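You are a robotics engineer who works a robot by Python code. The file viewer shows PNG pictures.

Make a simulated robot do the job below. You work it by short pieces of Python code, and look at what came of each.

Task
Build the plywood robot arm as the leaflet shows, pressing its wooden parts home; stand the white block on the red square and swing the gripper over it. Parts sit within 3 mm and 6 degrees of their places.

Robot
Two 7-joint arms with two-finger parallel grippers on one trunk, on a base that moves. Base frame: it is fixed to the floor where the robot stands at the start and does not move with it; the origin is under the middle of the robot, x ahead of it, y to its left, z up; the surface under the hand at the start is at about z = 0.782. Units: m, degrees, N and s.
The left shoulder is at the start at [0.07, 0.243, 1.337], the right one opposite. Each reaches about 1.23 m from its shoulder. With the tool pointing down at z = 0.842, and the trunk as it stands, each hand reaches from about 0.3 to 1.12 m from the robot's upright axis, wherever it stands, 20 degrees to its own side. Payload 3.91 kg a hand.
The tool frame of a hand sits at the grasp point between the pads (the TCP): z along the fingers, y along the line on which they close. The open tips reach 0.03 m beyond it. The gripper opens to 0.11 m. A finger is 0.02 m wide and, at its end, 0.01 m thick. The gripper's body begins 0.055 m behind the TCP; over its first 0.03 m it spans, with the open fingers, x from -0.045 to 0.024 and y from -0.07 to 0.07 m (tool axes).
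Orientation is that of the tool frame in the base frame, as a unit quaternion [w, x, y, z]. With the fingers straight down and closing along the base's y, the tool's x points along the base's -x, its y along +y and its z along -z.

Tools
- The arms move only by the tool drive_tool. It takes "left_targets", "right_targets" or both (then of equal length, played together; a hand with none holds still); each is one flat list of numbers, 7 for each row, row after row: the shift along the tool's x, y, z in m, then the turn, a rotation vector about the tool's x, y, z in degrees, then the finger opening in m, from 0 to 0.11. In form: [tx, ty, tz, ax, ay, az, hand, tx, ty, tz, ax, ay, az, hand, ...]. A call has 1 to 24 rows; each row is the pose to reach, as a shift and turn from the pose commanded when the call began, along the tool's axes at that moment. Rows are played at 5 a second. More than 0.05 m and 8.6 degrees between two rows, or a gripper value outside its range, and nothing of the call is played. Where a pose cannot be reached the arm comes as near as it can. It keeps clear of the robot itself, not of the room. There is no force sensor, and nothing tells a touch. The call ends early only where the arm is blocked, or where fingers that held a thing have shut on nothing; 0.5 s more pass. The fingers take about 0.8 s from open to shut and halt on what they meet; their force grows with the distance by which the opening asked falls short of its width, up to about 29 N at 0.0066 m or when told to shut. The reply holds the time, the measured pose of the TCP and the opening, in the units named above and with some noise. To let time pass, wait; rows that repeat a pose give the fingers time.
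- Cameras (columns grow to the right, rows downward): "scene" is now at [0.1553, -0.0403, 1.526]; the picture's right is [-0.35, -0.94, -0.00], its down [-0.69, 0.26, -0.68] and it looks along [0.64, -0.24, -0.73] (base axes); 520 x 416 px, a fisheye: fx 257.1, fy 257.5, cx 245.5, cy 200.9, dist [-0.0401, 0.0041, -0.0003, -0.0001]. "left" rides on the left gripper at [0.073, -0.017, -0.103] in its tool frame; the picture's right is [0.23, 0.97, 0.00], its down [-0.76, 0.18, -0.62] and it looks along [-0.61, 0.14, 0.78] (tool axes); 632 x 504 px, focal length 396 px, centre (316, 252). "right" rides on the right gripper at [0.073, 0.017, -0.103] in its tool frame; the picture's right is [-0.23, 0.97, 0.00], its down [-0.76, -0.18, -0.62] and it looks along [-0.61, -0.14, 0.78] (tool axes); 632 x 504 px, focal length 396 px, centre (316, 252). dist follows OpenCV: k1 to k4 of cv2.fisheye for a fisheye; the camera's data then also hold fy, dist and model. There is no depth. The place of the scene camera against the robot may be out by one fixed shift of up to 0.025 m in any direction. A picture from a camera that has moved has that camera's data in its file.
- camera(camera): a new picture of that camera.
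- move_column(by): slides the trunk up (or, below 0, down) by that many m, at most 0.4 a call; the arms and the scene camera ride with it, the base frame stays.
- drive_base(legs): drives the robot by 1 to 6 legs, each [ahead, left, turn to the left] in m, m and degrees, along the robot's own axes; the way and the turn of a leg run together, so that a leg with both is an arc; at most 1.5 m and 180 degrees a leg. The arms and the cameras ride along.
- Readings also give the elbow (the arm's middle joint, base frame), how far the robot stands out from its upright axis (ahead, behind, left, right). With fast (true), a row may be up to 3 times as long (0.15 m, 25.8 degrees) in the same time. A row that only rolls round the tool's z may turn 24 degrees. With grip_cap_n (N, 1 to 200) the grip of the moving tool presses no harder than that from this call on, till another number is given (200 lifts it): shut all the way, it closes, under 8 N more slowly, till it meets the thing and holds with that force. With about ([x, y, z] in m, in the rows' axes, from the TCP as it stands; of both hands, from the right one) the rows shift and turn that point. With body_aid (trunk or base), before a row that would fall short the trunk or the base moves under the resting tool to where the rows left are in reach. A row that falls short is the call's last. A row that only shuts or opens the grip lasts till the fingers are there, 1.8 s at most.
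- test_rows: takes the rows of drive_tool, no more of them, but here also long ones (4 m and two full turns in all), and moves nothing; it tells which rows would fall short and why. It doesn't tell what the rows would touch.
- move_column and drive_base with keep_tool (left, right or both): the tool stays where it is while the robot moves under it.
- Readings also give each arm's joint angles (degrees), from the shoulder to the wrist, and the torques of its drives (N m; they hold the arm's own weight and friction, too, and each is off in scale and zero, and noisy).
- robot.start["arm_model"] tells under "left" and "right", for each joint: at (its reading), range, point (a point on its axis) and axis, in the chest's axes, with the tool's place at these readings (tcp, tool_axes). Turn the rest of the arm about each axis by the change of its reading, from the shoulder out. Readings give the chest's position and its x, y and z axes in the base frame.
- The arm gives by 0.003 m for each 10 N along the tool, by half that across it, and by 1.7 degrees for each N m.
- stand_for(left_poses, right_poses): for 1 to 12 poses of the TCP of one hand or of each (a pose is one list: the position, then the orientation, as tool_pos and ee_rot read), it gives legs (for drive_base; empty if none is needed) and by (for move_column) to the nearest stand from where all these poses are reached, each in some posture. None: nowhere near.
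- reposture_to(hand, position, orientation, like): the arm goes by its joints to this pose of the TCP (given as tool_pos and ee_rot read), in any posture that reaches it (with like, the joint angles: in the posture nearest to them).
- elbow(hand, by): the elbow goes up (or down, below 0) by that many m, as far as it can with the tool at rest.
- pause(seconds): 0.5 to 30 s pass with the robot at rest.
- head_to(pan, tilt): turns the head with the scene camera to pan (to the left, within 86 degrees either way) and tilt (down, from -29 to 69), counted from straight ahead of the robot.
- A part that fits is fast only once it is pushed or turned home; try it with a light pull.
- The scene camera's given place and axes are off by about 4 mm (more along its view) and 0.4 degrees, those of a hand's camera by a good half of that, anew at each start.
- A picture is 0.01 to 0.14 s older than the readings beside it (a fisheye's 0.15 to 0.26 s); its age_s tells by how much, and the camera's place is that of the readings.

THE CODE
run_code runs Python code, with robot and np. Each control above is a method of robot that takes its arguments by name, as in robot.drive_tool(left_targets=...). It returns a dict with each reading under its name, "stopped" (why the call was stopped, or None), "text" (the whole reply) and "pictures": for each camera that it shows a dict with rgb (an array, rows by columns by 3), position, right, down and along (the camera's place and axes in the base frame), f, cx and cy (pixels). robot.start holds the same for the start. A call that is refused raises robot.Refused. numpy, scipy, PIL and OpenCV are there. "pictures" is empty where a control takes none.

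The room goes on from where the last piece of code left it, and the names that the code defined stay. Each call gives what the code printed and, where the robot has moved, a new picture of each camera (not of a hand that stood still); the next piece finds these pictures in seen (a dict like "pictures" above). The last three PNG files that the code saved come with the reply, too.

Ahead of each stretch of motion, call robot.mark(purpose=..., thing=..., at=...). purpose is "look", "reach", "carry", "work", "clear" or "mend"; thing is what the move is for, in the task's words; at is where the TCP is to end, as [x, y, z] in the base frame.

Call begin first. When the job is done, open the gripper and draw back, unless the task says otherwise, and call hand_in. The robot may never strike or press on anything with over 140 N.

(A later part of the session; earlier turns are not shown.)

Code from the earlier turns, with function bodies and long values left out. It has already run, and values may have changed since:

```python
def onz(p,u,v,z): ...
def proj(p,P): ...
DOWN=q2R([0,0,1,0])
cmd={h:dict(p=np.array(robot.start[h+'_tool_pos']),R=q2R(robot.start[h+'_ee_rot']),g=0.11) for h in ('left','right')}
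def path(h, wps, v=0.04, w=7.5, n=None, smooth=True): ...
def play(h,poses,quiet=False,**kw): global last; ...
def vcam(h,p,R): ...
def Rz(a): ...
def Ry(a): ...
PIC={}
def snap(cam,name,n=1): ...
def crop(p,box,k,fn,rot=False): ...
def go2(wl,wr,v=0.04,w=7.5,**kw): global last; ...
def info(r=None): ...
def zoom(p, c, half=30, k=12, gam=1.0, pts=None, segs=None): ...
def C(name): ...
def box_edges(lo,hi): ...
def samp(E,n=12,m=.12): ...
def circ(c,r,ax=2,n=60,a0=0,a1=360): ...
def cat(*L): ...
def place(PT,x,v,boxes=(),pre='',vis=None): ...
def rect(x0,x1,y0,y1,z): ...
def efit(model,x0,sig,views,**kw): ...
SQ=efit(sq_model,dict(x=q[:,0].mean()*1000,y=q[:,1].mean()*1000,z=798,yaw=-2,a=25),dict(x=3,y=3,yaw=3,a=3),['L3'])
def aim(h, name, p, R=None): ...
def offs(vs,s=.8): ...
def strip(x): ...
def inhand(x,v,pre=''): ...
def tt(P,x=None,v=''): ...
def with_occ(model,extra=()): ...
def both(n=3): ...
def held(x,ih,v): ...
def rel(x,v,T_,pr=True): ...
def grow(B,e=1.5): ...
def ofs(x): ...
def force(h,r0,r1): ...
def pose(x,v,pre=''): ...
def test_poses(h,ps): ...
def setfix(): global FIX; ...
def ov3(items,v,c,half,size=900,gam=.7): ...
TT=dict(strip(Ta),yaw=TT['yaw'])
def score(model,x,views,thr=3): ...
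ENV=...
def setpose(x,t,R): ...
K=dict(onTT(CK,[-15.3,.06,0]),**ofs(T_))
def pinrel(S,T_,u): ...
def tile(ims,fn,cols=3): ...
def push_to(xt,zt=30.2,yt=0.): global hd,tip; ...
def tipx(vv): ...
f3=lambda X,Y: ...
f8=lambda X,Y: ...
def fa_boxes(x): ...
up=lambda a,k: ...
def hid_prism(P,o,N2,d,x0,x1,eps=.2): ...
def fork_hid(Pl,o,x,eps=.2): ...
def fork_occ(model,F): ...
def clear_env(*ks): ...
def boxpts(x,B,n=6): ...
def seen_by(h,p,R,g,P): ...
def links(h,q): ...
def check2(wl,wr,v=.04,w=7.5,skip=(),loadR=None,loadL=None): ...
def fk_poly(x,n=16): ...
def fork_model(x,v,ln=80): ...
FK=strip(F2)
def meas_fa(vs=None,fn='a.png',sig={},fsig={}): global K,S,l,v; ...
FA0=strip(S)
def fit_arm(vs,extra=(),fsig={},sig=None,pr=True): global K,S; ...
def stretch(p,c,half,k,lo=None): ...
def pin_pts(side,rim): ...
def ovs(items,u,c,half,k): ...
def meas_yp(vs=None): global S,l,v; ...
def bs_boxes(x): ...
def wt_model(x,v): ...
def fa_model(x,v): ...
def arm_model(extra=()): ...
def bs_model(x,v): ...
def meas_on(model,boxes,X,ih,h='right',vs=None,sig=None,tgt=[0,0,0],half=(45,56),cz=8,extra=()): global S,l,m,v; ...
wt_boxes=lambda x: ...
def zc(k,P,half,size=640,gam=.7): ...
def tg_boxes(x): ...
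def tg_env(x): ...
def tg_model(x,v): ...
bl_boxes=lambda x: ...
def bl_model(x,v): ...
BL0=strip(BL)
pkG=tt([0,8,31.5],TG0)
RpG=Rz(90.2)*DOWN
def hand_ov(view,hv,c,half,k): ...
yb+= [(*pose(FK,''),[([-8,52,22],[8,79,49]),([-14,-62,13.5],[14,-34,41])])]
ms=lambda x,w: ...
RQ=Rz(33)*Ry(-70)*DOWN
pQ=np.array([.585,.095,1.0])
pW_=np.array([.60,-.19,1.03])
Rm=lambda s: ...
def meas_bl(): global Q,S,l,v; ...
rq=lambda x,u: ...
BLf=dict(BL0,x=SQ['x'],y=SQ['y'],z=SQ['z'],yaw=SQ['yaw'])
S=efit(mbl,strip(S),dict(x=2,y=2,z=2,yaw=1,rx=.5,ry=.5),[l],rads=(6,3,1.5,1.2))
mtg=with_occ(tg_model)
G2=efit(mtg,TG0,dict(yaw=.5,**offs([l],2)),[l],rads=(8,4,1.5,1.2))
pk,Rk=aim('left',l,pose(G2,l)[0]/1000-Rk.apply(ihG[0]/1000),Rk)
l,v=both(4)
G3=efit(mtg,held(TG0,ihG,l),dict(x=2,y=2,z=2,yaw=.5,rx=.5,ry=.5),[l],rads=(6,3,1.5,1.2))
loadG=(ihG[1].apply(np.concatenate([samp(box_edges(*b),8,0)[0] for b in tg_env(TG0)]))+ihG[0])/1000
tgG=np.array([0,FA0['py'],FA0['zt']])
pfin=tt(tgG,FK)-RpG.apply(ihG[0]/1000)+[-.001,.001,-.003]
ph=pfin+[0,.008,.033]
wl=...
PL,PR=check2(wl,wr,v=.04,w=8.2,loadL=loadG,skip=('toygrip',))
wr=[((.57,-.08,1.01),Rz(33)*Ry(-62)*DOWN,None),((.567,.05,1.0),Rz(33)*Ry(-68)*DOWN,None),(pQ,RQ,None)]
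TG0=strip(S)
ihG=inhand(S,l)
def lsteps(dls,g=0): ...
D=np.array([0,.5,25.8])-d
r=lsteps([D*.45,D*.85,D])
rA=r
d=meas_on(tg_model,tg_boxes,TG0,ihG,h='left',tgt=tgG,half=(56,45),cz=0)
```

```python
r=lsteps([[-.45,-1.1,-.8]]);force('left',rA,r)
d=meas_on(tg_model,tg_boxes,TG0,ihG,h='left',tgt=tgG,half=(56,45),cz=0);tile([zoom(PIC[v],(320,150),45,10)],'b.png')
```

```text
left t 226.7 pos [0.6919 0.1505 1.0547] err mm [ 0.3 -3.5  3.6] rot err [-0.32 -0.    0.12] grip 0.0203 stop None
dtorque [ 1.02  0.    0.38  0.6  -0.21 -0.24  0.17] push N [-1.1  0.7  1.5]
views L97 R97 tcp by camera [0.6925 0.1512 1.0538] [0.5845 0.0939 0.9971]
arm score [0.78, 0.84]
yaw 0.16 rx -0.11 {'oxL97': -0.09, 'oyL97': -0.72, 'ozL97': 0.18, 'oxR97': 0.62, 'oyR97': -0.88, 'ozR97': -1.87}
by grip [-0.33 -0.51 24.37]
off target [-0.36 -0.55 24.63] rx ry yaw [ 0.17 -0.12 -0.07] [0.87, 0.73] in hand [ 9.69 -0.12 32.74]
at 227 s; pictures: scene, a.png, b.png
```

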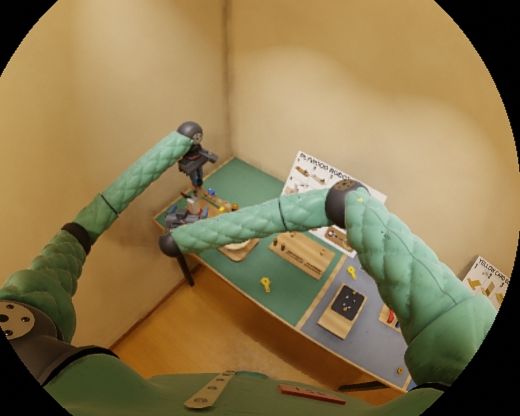

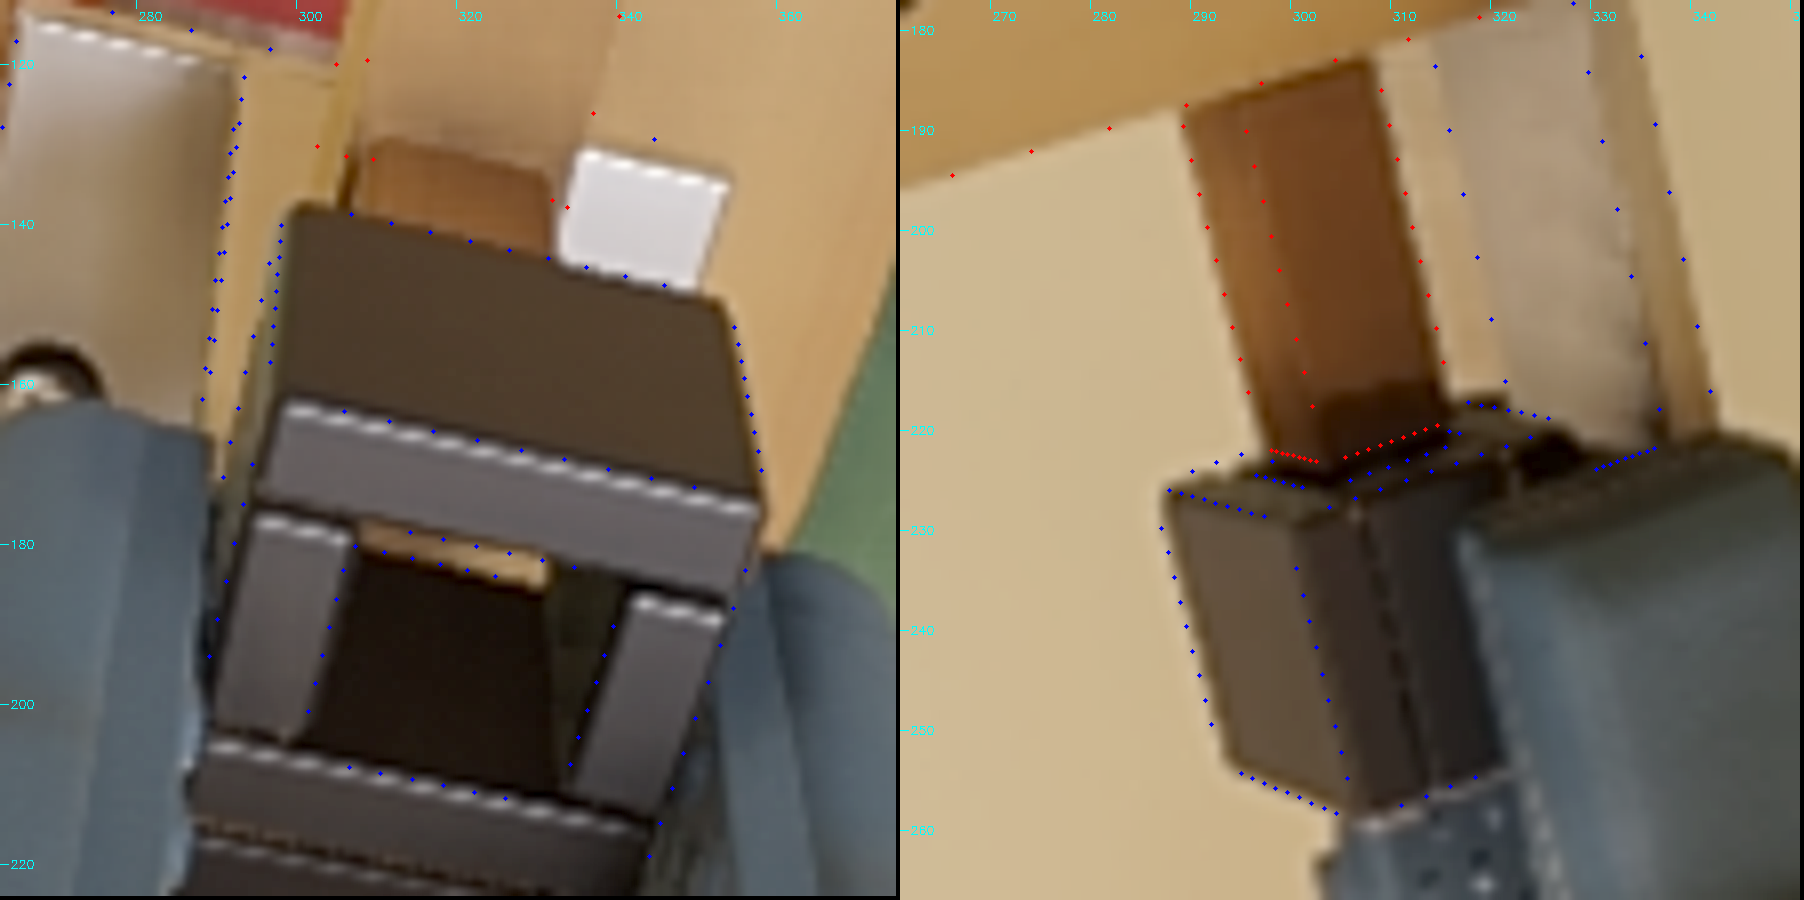

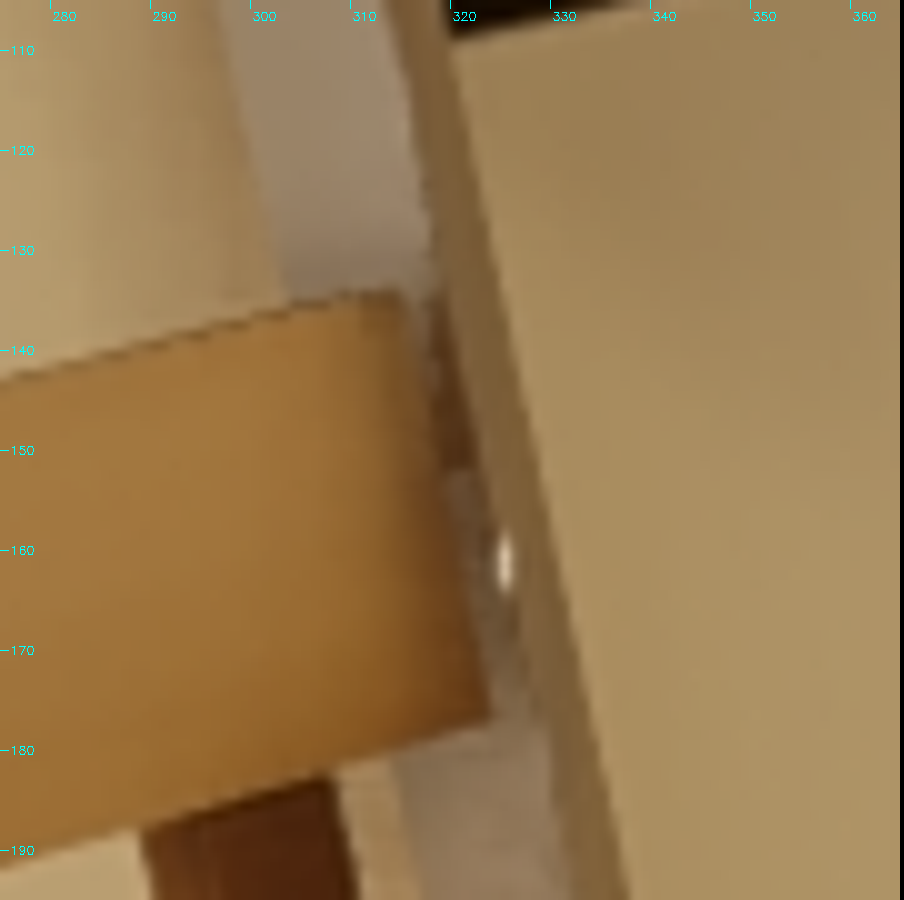

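```python
rB=r
r=lsteps([[.25,.4,-.6],[.25,.4,-2],[.25,.4,-3.5]]);force('left',rA,r)
d=meas_on(tg_model,tg_boxes,TG0,ihG,h='left',tgt=tgG,half=(56,45),cz=0)
```

```text
left t 227.6 pos [0.6938 0.151  1.0508] err mm [ 1.9 -3.4  3.2] rot err [-0.24  0.08  0.12] grip 0.0203 stop None
dtorque [ 1.17 -1.7  -0.33 -1.74 -0.19 -0.05 -0.01] push N [ 0.2  1.1 -1.4]
views L98 R98 tcp by camera [0.6928 0.1515 1.0505] [0.584  0.0943 0.9991]
arm score [0.76, 0.81]
yaw 0.28 rx -0.07 {'oxL98': -0.29, 'oyL98': -1.19, 'ozL98': 0.64, 'oxR98': 0.52, 'oyR98': -0.25, 'ozR98': 0.05}
by grip [ 0.38  0.26 20.54]
off target [ 0.38  0.14 20.98] rx ry yaw [ 0.08 -0.11 -0.14] [0.78, 0.73] in hand [ 9.77 -0.15 32.55]
at 228 s; pictures: scene, left, a.png
```

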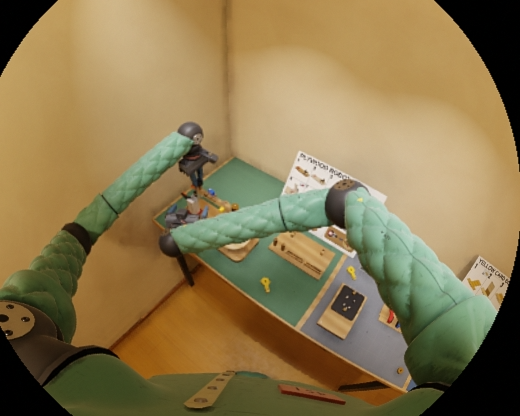

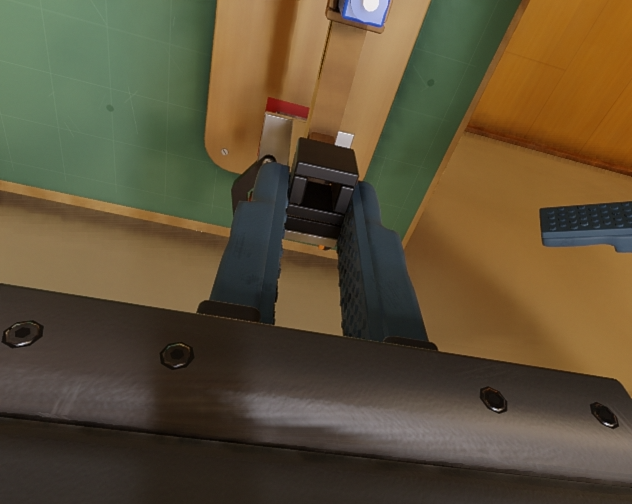

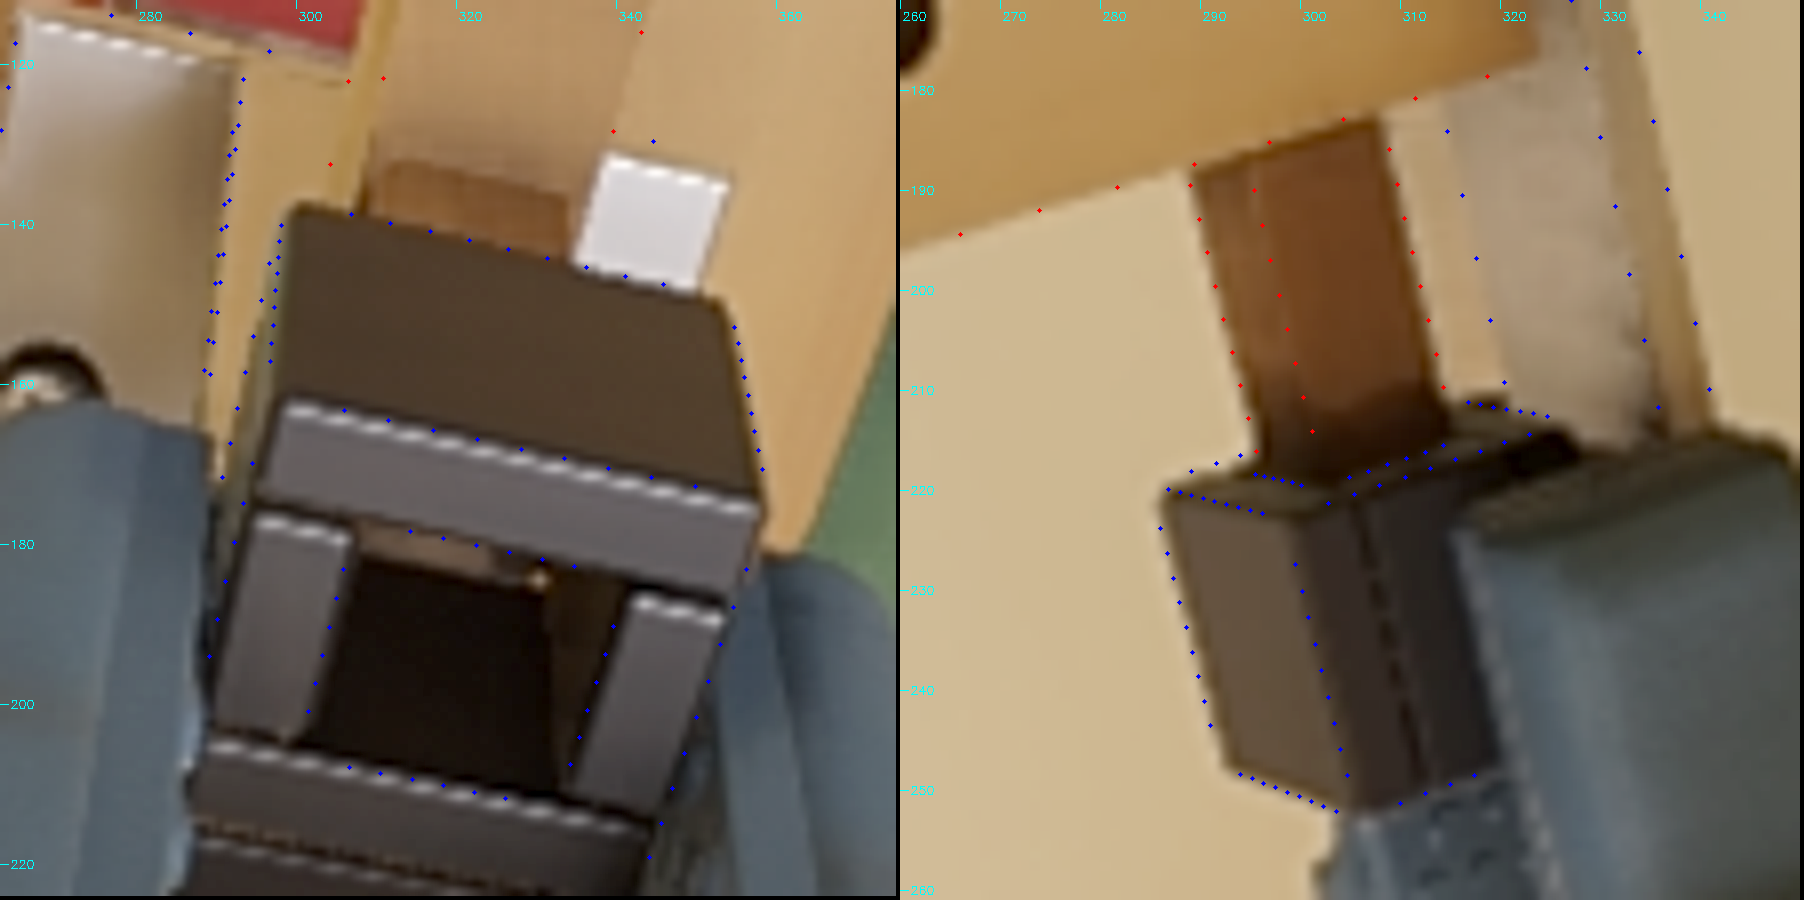

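```python
D=d[2]+.3;r=lsteps([[-.2,0,-D*s] for s in(.12,.33,.56,.77,.92,1)]);force('left',rA,r);force('left',rB,r)
d=meas_on(tg_model,tg_boxes,TG0,ihG,h='left',tgt=tgG,half=(56,45),cz=0);tile([PIC[l]['rgb'],PIC[v]['rgb']],'b.png')
```

```text
left t 229.0 pos [0.6922 0.1516 1.0297] err mm [ 0.5 -2.8  3.4] rot err [-0.24  0.08  0.12] grip 0.0203 stop None
dtorque [-1.86 -0.19 -0.63 -1.88 -0.35 -0.2   0.02] push N [-0.7  1.8 -2.9]
dtorque [-2.88 -0.19 -1.01 -2.48 -0.14  0.04 -0.15] push N [ 0.4  1.1 -4.5]
views L99 R99 tcp by camera [0.6922 0.1518 1.0297] [0.5838 0.0942 0.999 ]
arm score [0.83, 0.9]
yaw 0.61 rx -0.27 {'oxL99': -0.0, 'oyL99': -1.29, 'ozL99': 0.77, 'oxR99': 0.66, 'oyR99': -0.14, 'ozR99': 0.04}
by grip [0.23 0.59 0.03]
off target [0.29 0.32 0.53] rx ry yaw [ 0.08 -0.2  -0.53] [0.83, 0.83] in hand [ 9.93 -0.22 32.5 ]
at 229 s; pictures: scene, left, a.png, b.png
```

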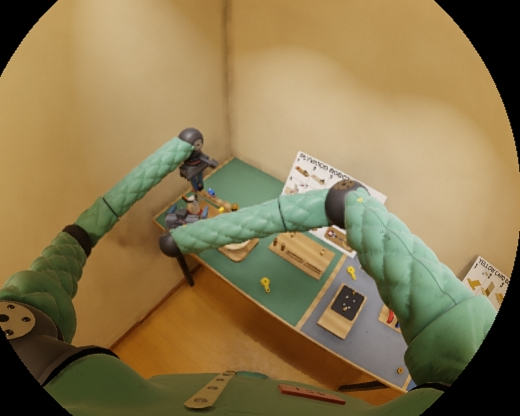

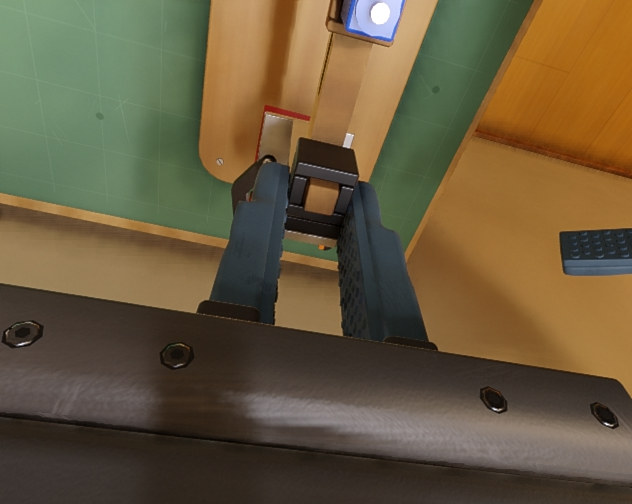

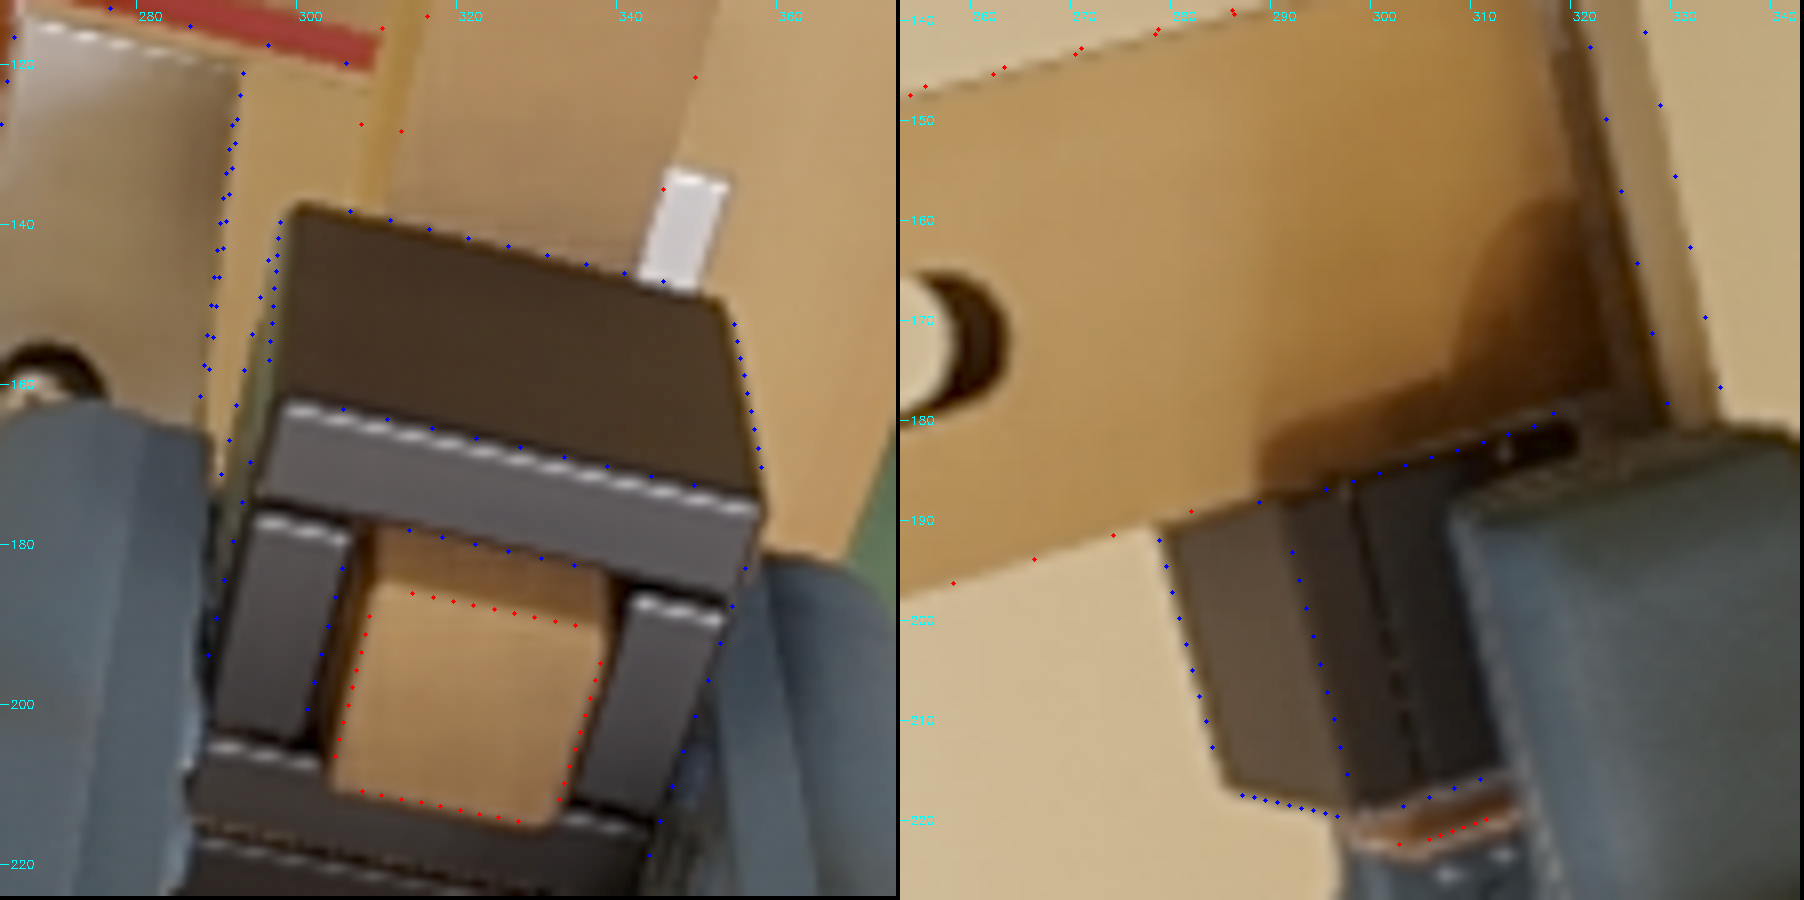

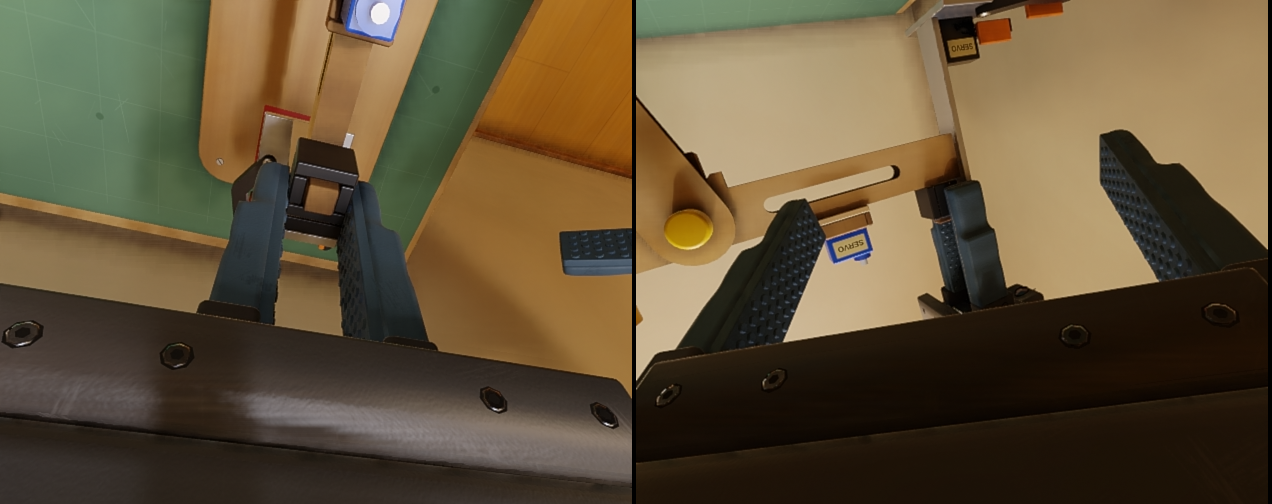

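```python
S99,K99=dict(S),dict(K)
# board outline against the red square, from the view after the block was set down
def bd_model(x,u):
    E=rect(-x['a'],x['a'],-x['a'],x['a'],0);P=cat(samp(E,15),samp([([s*x['bw'],-90,0],[s*x['bw'],25,0]) for s in(-1,1)],30,.02),circ([x['sx'],x['sy'],0],3.5,2,12),circ([-x['sx'],x['sy'],0],3.5,2,12));return place(P,x,u)
c_=C('L92');print([Rz(1.3).apply((onz(c_,*q,.7997)*1000-[697.4,217.2,799.7])).round(1) for q in((214,30.5),(420.5,82.5),(176,100),(430,140))])
a_=Rz(1.3).apply((onz(c_,420.5,82.5,.7997)*1000-[697.4,217.2,799.7]))
BD=efit(with_occ(bd_model,[(np.array([697.4,217.2,799.7]),Rz(-1.3),grow(bl_boxes(BL0),1))]),dict(SQ,bw=77,sx=a_[0],sy=a_[1],oxL92=-2,oyL92=-4,ozL92=1.7),dict(bw=3,sx=1,sy=1,yaw=.5,**offs(['L92'],1)),['L92'],rads=(6,3,1.5,1.2));BD=strip(BD)
occ=[(*pose(S99,'L99'),grow(tg_env(TG0),1.5)),(*pose(K99,'L99'),grow(fa_boxes(FA0),1.5)),(*pose(BLf,''),grow(bl_boxes(BLf),2))]
mq=with_occ(bd_model,occ);Q=efit(mq,BD,dict(yaw=.5,**offs(['L99'],2)),['L99'],rads=(6,3,1.5,1.2));print(score(mq,Q,['L99']))
jaw=lambda G,Q,u:(lambda t,R:R.inv().apply(tt([0,80.7,-85],G,u)*1000-t))(*pose(Q,u))
print('jaw centre against the square',jaw(S99,Q,'L99').round(2));rel(S99,'L99',Q);rel(K99,'L99',Q)
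tile([ov3([(mq,Q)],'L99',(310,130),130,1040)],'a.png')
```

```text
[array([-58.3,  31.9,  -0. ]), array([58.6, 32.1, -0. ]), array([-77.6,  -9.7,  -0. ]), array([77.7,  1.2, -0. ])]
bw=77.44(0.23) sx=58.37(0.25) sy=32.35(0.18) yaw=-1.29(0.11) oxL92=-2.02(0.07) oyL92=-3.94(0.19) ozL92=1.81(0.64)
{'L92': (96, 0.11)}
yaw=-1.36(0.14) oxL99=-1.60(0.13) oyL99=-1.56(0.24) ozL99=1.35(0.38)
{'L99': (77, 0.08)}
[0.95]
jaw centre against the square [ -5.13   2.3  112.68]
L99 rel mm [ -3.48 -78.1  197.94] rx ry yaw [-0.19 -0.25  1.44]
L99 rel mm [   0.58 -204.27  184.79] rx ry yaw [-0.27 -0.04  1.97]
at 229 s; pictures: a.png
```

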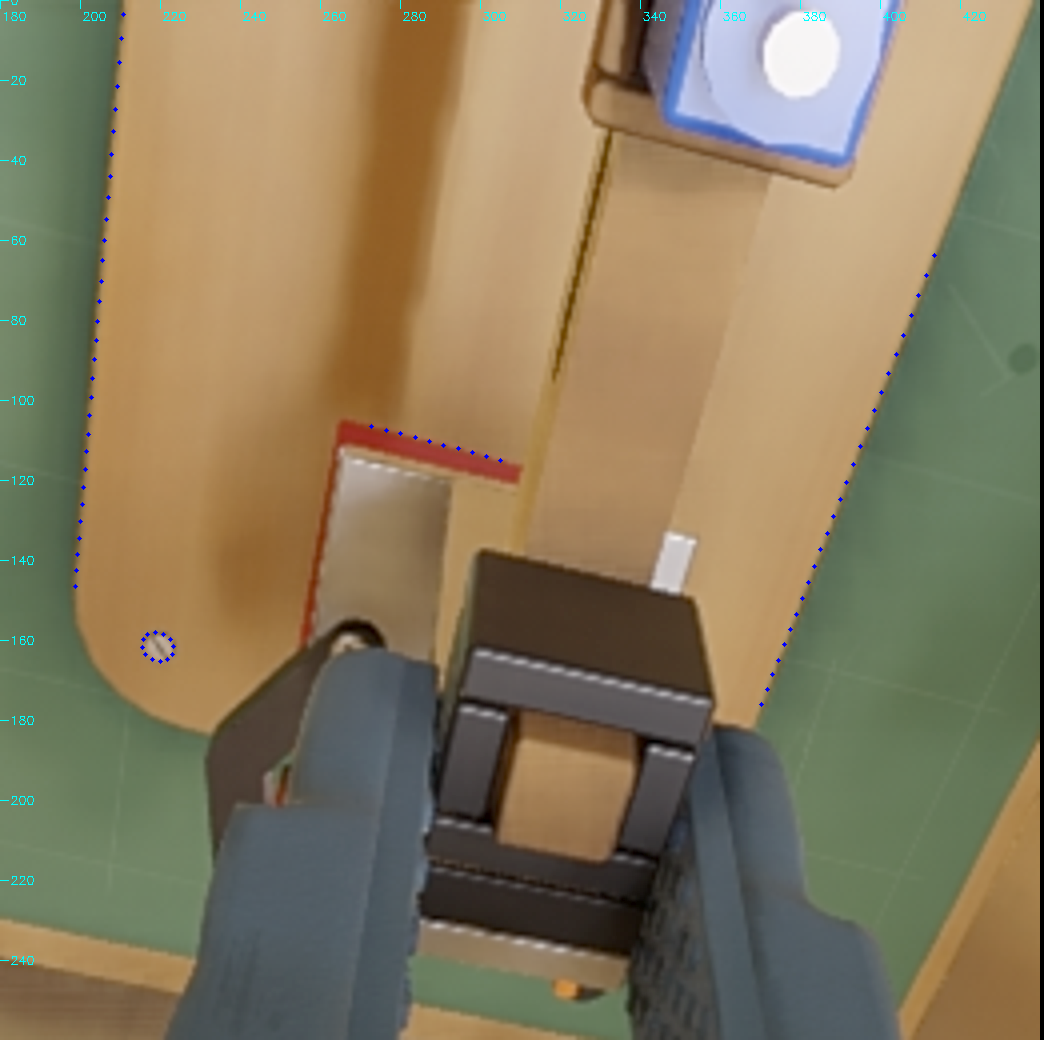

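```python
def swing(ang,dx=0,dz=0,n=3):
    c=cmd['left'];o=np.array([TT['x'],TT['y'],0])/1000
    return [(o+Rz(ang*s).apply(c['p']-o)+[dx*s/1000,0,dz/1000],Rz(ang*s)*c['R'],0) for s in np.linspace(0,1,n+1)[1:]]
ps=swing(-1.35,.4,.5);robot.mark(purpose='work',thing='toy gripper, swung over the white block',at=[float(a) for a in ps[-1][0]])
r=play('left',ps);force('left',rA,r)
FK.update(yaw=-1.1,x=694.3);TT['yaw']=-1.2;setfix()
def meas_swing():
    global Q
    d=meas_on(tg_model,tg_boxes,TG0,ihG,h='left',tgt=tgG,half=(56,45),cz=0)
    occ=[(*pose(S,l),grow(tg_env(TG0),1.5)),(*pose(K,l),grow(fa_boxes(FA0),1.5)),(*pose(BLf,''),grow(bl_boxes(BLf),2))]
    mq=with_occ(bd_model,occ);Q=efit(mq,BD,dict(yaw=.5,**offs([l],2)),[l],rads=(6,3,1.5,1.2));print(score(mq,Q,[l]))
    print('jaw centre against the square',jaw(S,Q,l).round(2));rel(S,l,Q);rel(K,l,Q)
meas_swing()
```

```text
left t 229.8 pos [0.6963 0.1515 1.0298] err mm [ 0.1 -2.9  3. ] rot err [-0.32  0.17  0.18] grip 0.0203 stop None
dtorque [ 1.58  0.35  0.53 -1.67 -0.79  0.03  0.1 ] push N [ 0.8  3.8 -0.8]
views L100 R100 tcp by camera [0.6966 0.1511 1.0288] [0.5839 0.0943 0.999 ]
arm score [0.88, 0.89]
yaw -1.05 rx -0.23 {'oxL100': -0.46, 'oyL100': -1.41, 'ozL100': -1.06, 'oxR100': 0.74, 'oyR100': -0.2, 'ozR100': 0.05}
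by grip [0.32 0.16 0.88]
off target [0.27 0.34 0.65] rx ry yaw [ 0.19  0.11 -0.19] [0.88, 0.87] in hand [ 9.47 -0.11 33.22]
yaw=-1.24(0.15) oxL100=-2.61(0.13) oyL100=-2.15(0.27) ozL100=0.47(0.38)
{'L100': (76, 0.09)}
[0.92]
jaw centre against the square [  1.24   3.11 112.14]
L100 rel mm [  1.32 -77.53 197.19] rx ry yaw [-0.04  0.06 -0.01]
L100 rel mm [   1.46 -203.78  183.83] rx ry yaw [-0.23 -0.04  0.18]
at 230 s; pictures: scene, left, a.png
```

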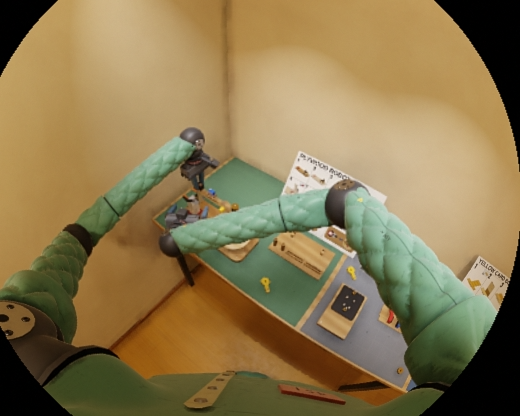

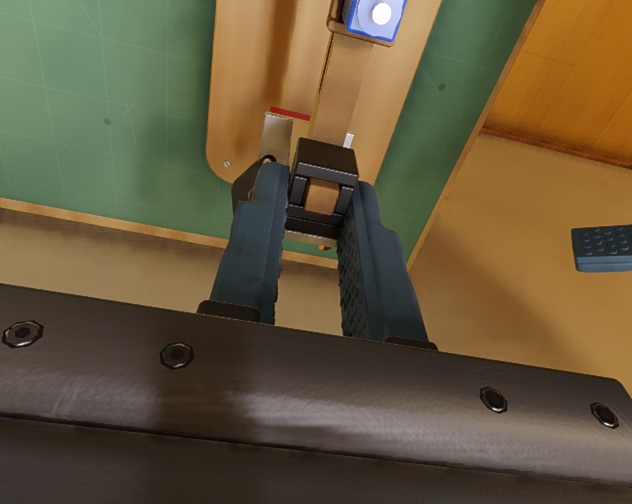

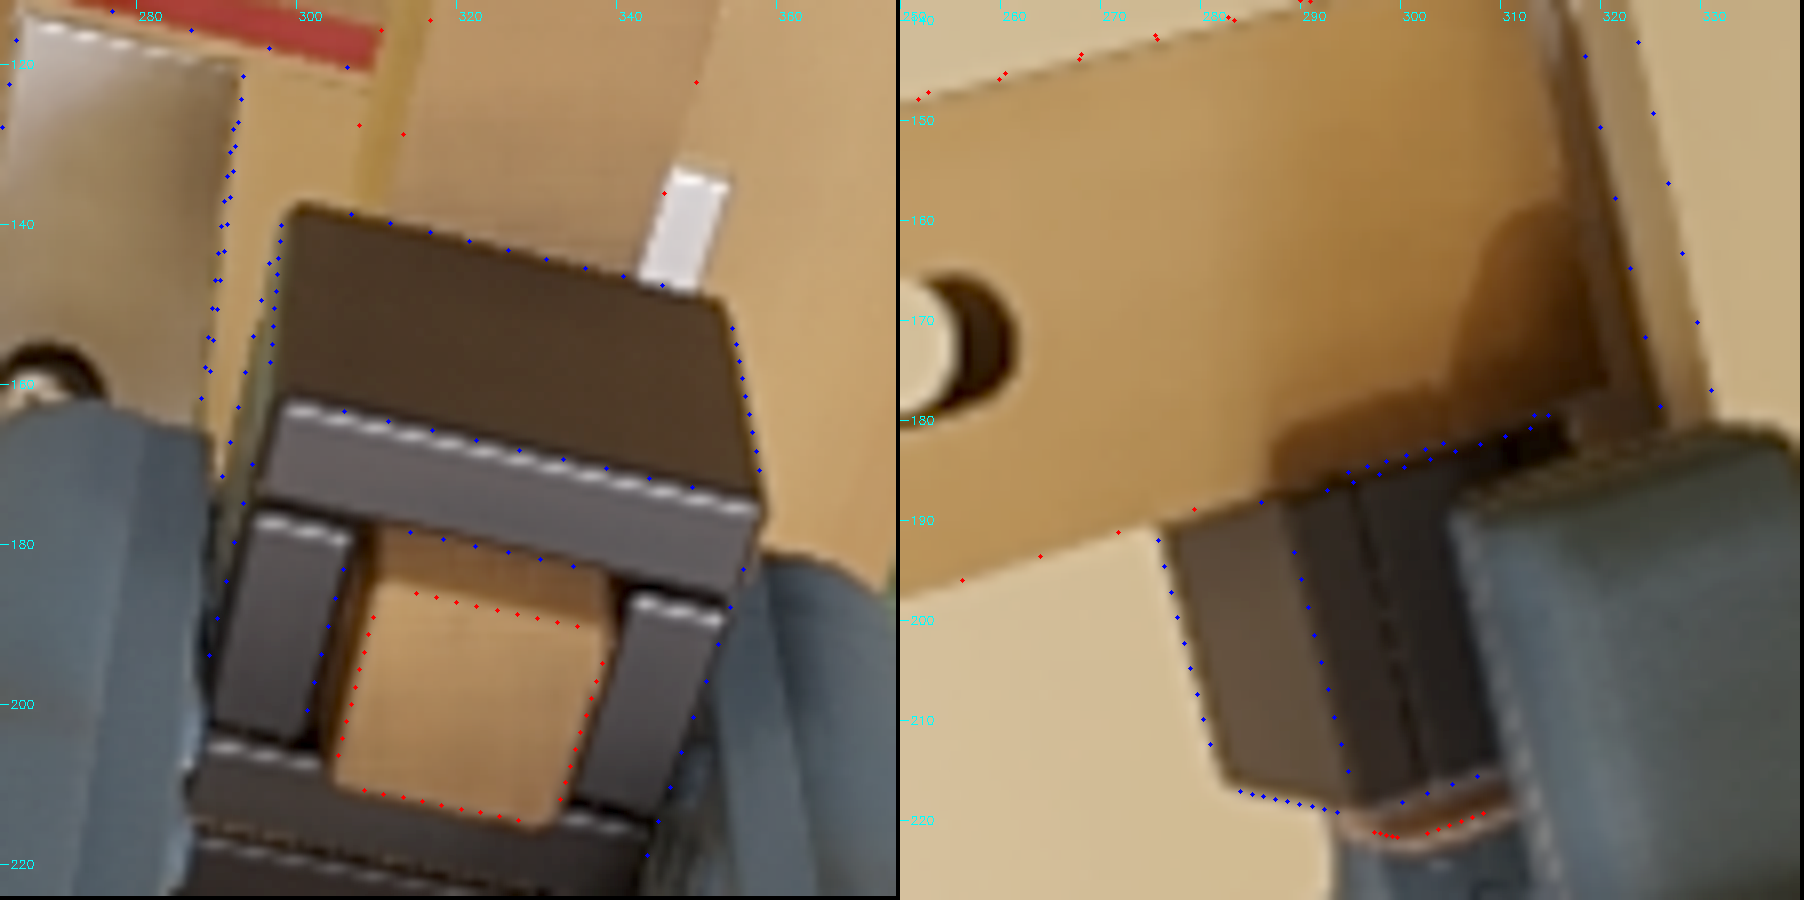

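```python
c=cmd['left'];p0=c['p']+[-.0002,-.0002,.0003];p2=p0+[-.03,.02,.085]
robot.mark(purpose='clear',thing='toy gripper',at=[float(a) for a in p2])
r=play('left',[(p0,c['R'],.04),(p0+[0,0,.009],c['R'],.05),(p0+[0,0,.032],c['R'],.07),(p0+[-.014,.009,.063],c['R'],.095),(p2,c['R'],.11)]);info()
l,v=both(6);m=fit_arm((l,v),yb+[(*pose(strip(S),''),grow(tg_boxes(TG0),1.5))]);t,R=pose(K,'')
ms=lambda x,w:with_occ(tg_model,[(*pose(K,w),grow(fa_boxes(FA0),.6))])(x,w)
S=efit(ms,dict(setpose(TG0,t+R.apply(tgG),R),**ofs(K)),dict(x=1,y=1,z=1,yaw=2,rx=2,ry=2),(l,v),rads=(5,3,1.5,1.2),thr=1.5);print((rel(S,l,K)[0]-tgG).round(2),score(ms,S,(l,v)))
occ=[(*pose(S,l),grow(tg_env(TG0),1.5)),(*pose(K,l),grow(fa_boxes(FA0),1.5)),(*pose(BLf,''),grow(bl_boxes(BLf),2))]
mq=with_occ(bd_model,occ);Q=efit(mq,BD,dict(yaw=.5,**offs([l],2)),[l],rads=(6,3,1.5,1.2));print('jaw centre against the square',jaw(S,Q,l).round(2));rel(K,l,Q)
cc=proj(C(l),tt([0,30,-50],S,l))[0];tile([ov3([(ms,S),(mq,Q)],l,cc,90,900),zoom(PIC[l],cc,90,5,.8)],'a.png');tile([PIC[l]['rgb'],PIC[v]['rgb']],'b.png')
```

```text
left t 231.7 pos [0.6677 0.1706 1.115 ] err mm [ 1.7 -3.6  2.9] rot err [ 0.24 -0.08  0.18] grip 0.1102 stop None
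left [42.8, 41.9, -39.3, 95.6, 56.4, -105.1, 94.2] elbow [0.1703, 0.1736, 1.1989]
right [68.2, -5.7, -114.5, 85.4, -1.5, -87.1, 113.1] elbow [0.6843, -0.391, 1.2746]
views L101 R101 tcp by camera [0.667  0.1709 1.1153] [0.5838 0.0942 0.9991]
yaw=-1.22(0.30) rx=-0.13(0.07) oxL101=-0.09(0.66) oyL101=-0.86(0.30) ozL101=1.17(1.25) oxR101=0.77(0.50) oyR101=-0.28(0.07) ozR101=-0.16(0.10)
{'L101': (41, 0.11), 'R101': (178, 0.24)}
arm score [0.95, 0.88]
x=696.81(0.06) y=142.29(0.05) z=996.81(0.09) yaw=-1.52(0.15) rx=-1.09(0.07) ry=-0.07(0.09)
{'L101': (198, 0.31), 'R101': (156, 0.17)}
L101 rel mm [ -0.15 125.58  13.71] rx ry yaw [-0.96 -0.03 -0.3 ]
[-0.15 -0.27  0.5 ] [0.8, 0.75]
yaw=-1.22(0.17) oxL101=-2.29(0.14) oyL101=-0.40(0.55) ozL101=1.35(0.61)
{'L101': (66, 0.1)}
jaw centre against the square [  1.83  -0.29 112.11]
L101 rel mm [   1.49 -204.98  185.19] rx ry yaw [-0.13 -0.04  0.01]
at 232 s; pictures: scene, left, a.png, b.png
```

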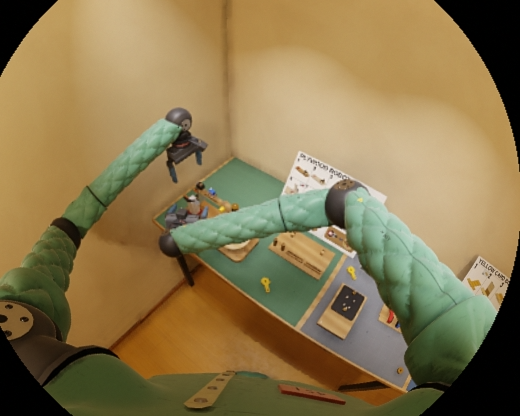

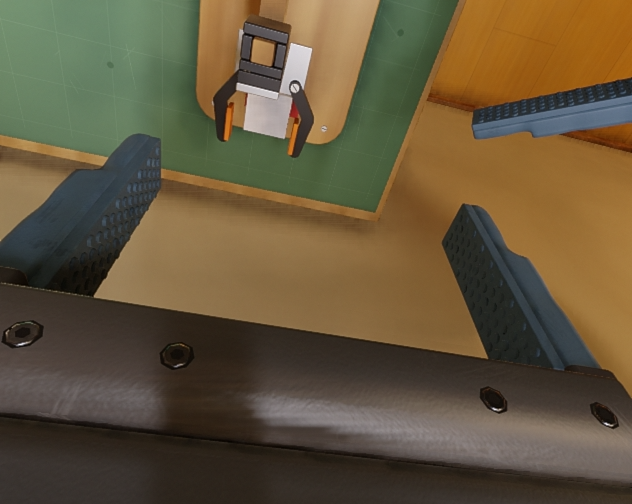

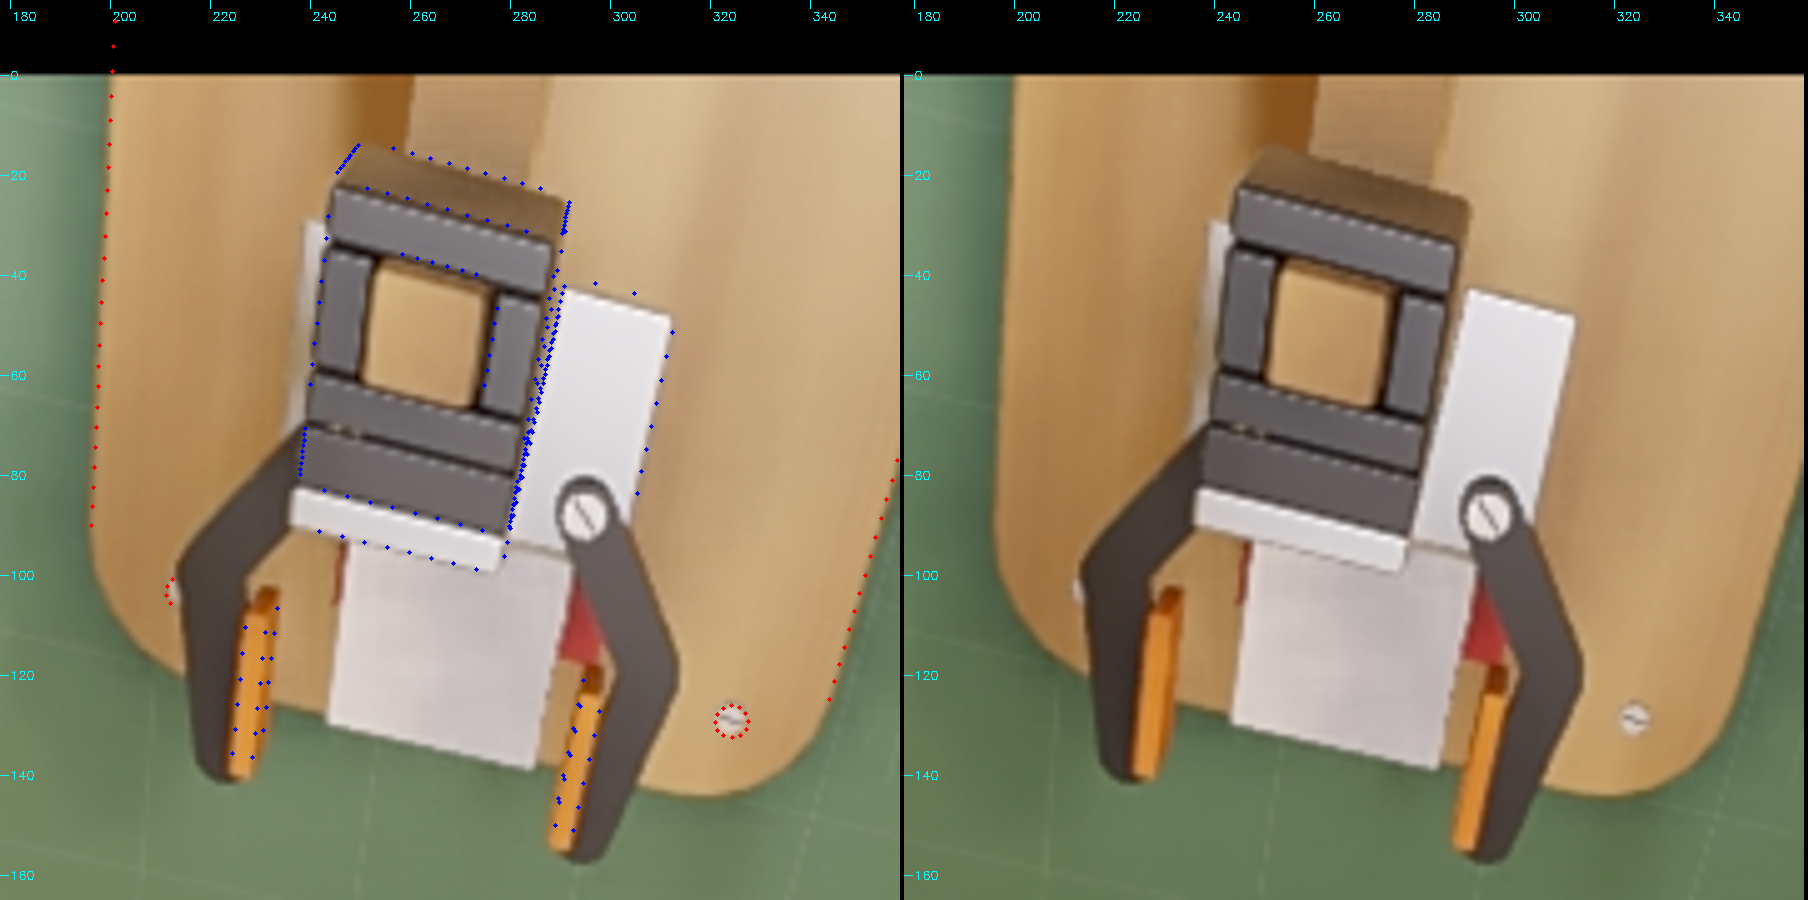

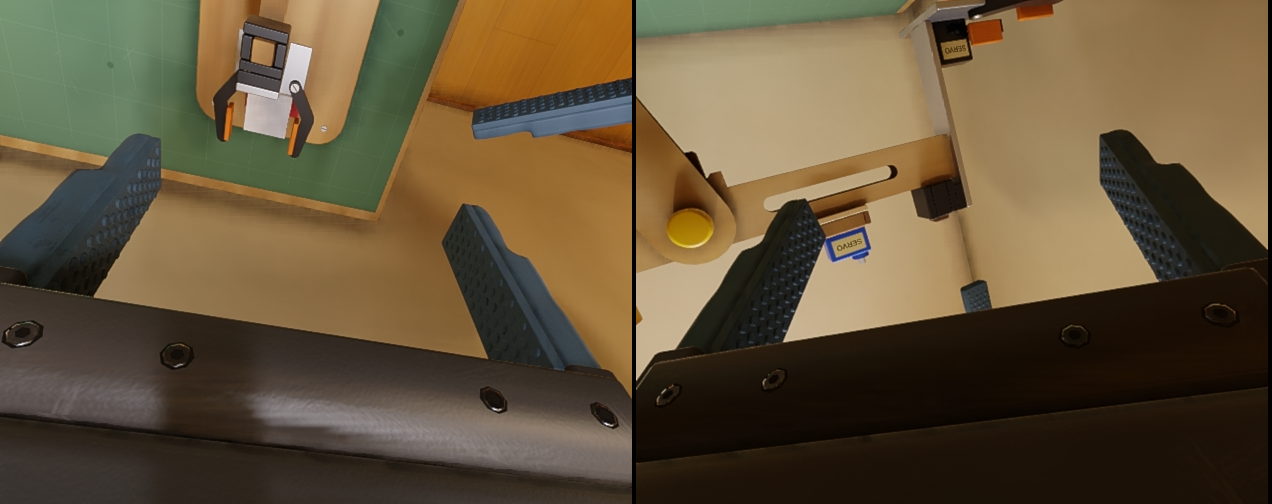

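```python
TGf=strip(S);ENV['toygrip']=(*pose(TGf,''),tg_env(TG0))
RE=Rz(38)*Ry(-48)*DOWN;pE=np.array([.52,-.05,.99]);c_=vcam('right',pE,RE)
Pv=np.array([tt([0,0,0]),tt([-26,0,30]),tt([0,-13,190]),tt([0,161,185]),tt([0,240,75]),tt([0,240,-35])]);print(proj(c_,Pv).round(),seen_by('right',pE,RE,.11,Pv))
wl=[((.58,.17,1.16),None,.11)];wr=[((.55,.05,.998),Rz(35)*Ry(-63)*DOWN,None),(pE,RE,.11)]
PL,PR=check2(wl,wr,v=.03);test_poses('left',PL);test_poses('right',PR)
```

```text
[[208.  74.]
 [224.  94.]
 [229. 323.]
 [406. 281.]
 [441. 169.]
 [422.  71.]] [ True  True False  True  True  True]
0 L (69, 'part4') R (34, 'part5') hands 91 links 136 elb [0.17 0.18 1.2 ] [ 0.69 -0.39  1.27] 0.0 
1 L (76, 'part4') R (43, 'part5') hands 107 links 148 elb [0.16 0.19 1.2 ] [ 0.7  -0.4   1.27] 0.0 
2 L (83, 'part4') R (55, 'part5') hands 119 links 164 elb [0.15 0.19 1.2 ] [ 0.71 -0.42  1.27] 0.0 
3 L (91, 'part4') R (70, 'part5') hands 133 links 183 elb [0.13 0.2  1.2 ] [ 0.72 -0.43  1.27] 0.0 
4 L (102, 'part4') R (85, 'part8') hands 150 links 203 elb [0.12 0.2  1.21] [ 0.73 -0.45  1.27] 0.0 
5 L (113, 'part4') R (98, 'part8') hands 169 links 225 elb [0.11 0.2  1.21] [ 0.74 -0.47  1.27] 0.0 
6 L (120, 'part4') R (106, 'part8') hands 180 links 235 elb [0.1  0.21 1.21] [ 0.74 -0.48  1.27] 0.0 
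[  39.   49.  -35.  106.   62. -108.   97.] [  68.    6. -113.  107.   13.  -87.  109.]
every row is in reach
every row is in reach
at 232 s; pictures: scene
```

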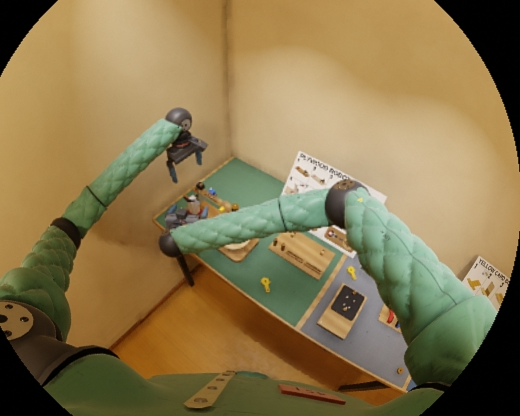

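```python
RE=Rz(36)*Ry(-52)*DOWN;pE=np.array([.51,-.05,1.005]);wr=[((.55,.05,1.0),Rz(35)*Ry(-63)*DOWN,None),(pE,RE,.11)]
robot.mark(purpose='clear',thing='plywood robot arm',at=[.58,.17,1.16])
r=go2(wl,wr,v=.03);info();l,v=both(6);snap('scene','s9',4)
crop(PIC[v],(100,0,540,350),3,'a.png',True)
tile([up(PIC['s9']['rgb'][130:416,140:480],2.7),up(PIC['s4']['rgb'],1.8)],'b.png')
```

```text
left t 233.6 pos [0.5804 0.1671 1.1615] err mm [ 0.4 -2.9  1.5] rot err [0.24 0.08 0.18] grip 0.1102 stop None
right t 233.6 pos [ 0.5103 -0.0506  1.0056] err mm [ 0.3 -0.6  0.6] rot err [-0.03  0.04 -0.38] grip 0.1099 stop None
left [43.5, 54.2, -43.0, 107.2, 66.7, -102.7, 100.2] elbow [0.0821, 0.219, 1.2581]
right [67.3, 4.6, -112.7, 108.8, 9.8, -93.0, 110.3] elbow [0.7341, -0.4737, 1.264]
views L102 R102 tcp by camera [0.5811 0.1661 1.1619] [ 0.5083 -0.0506  1.0061]
at 234 s; pictures: scene, right, left, a.png, b.png
```

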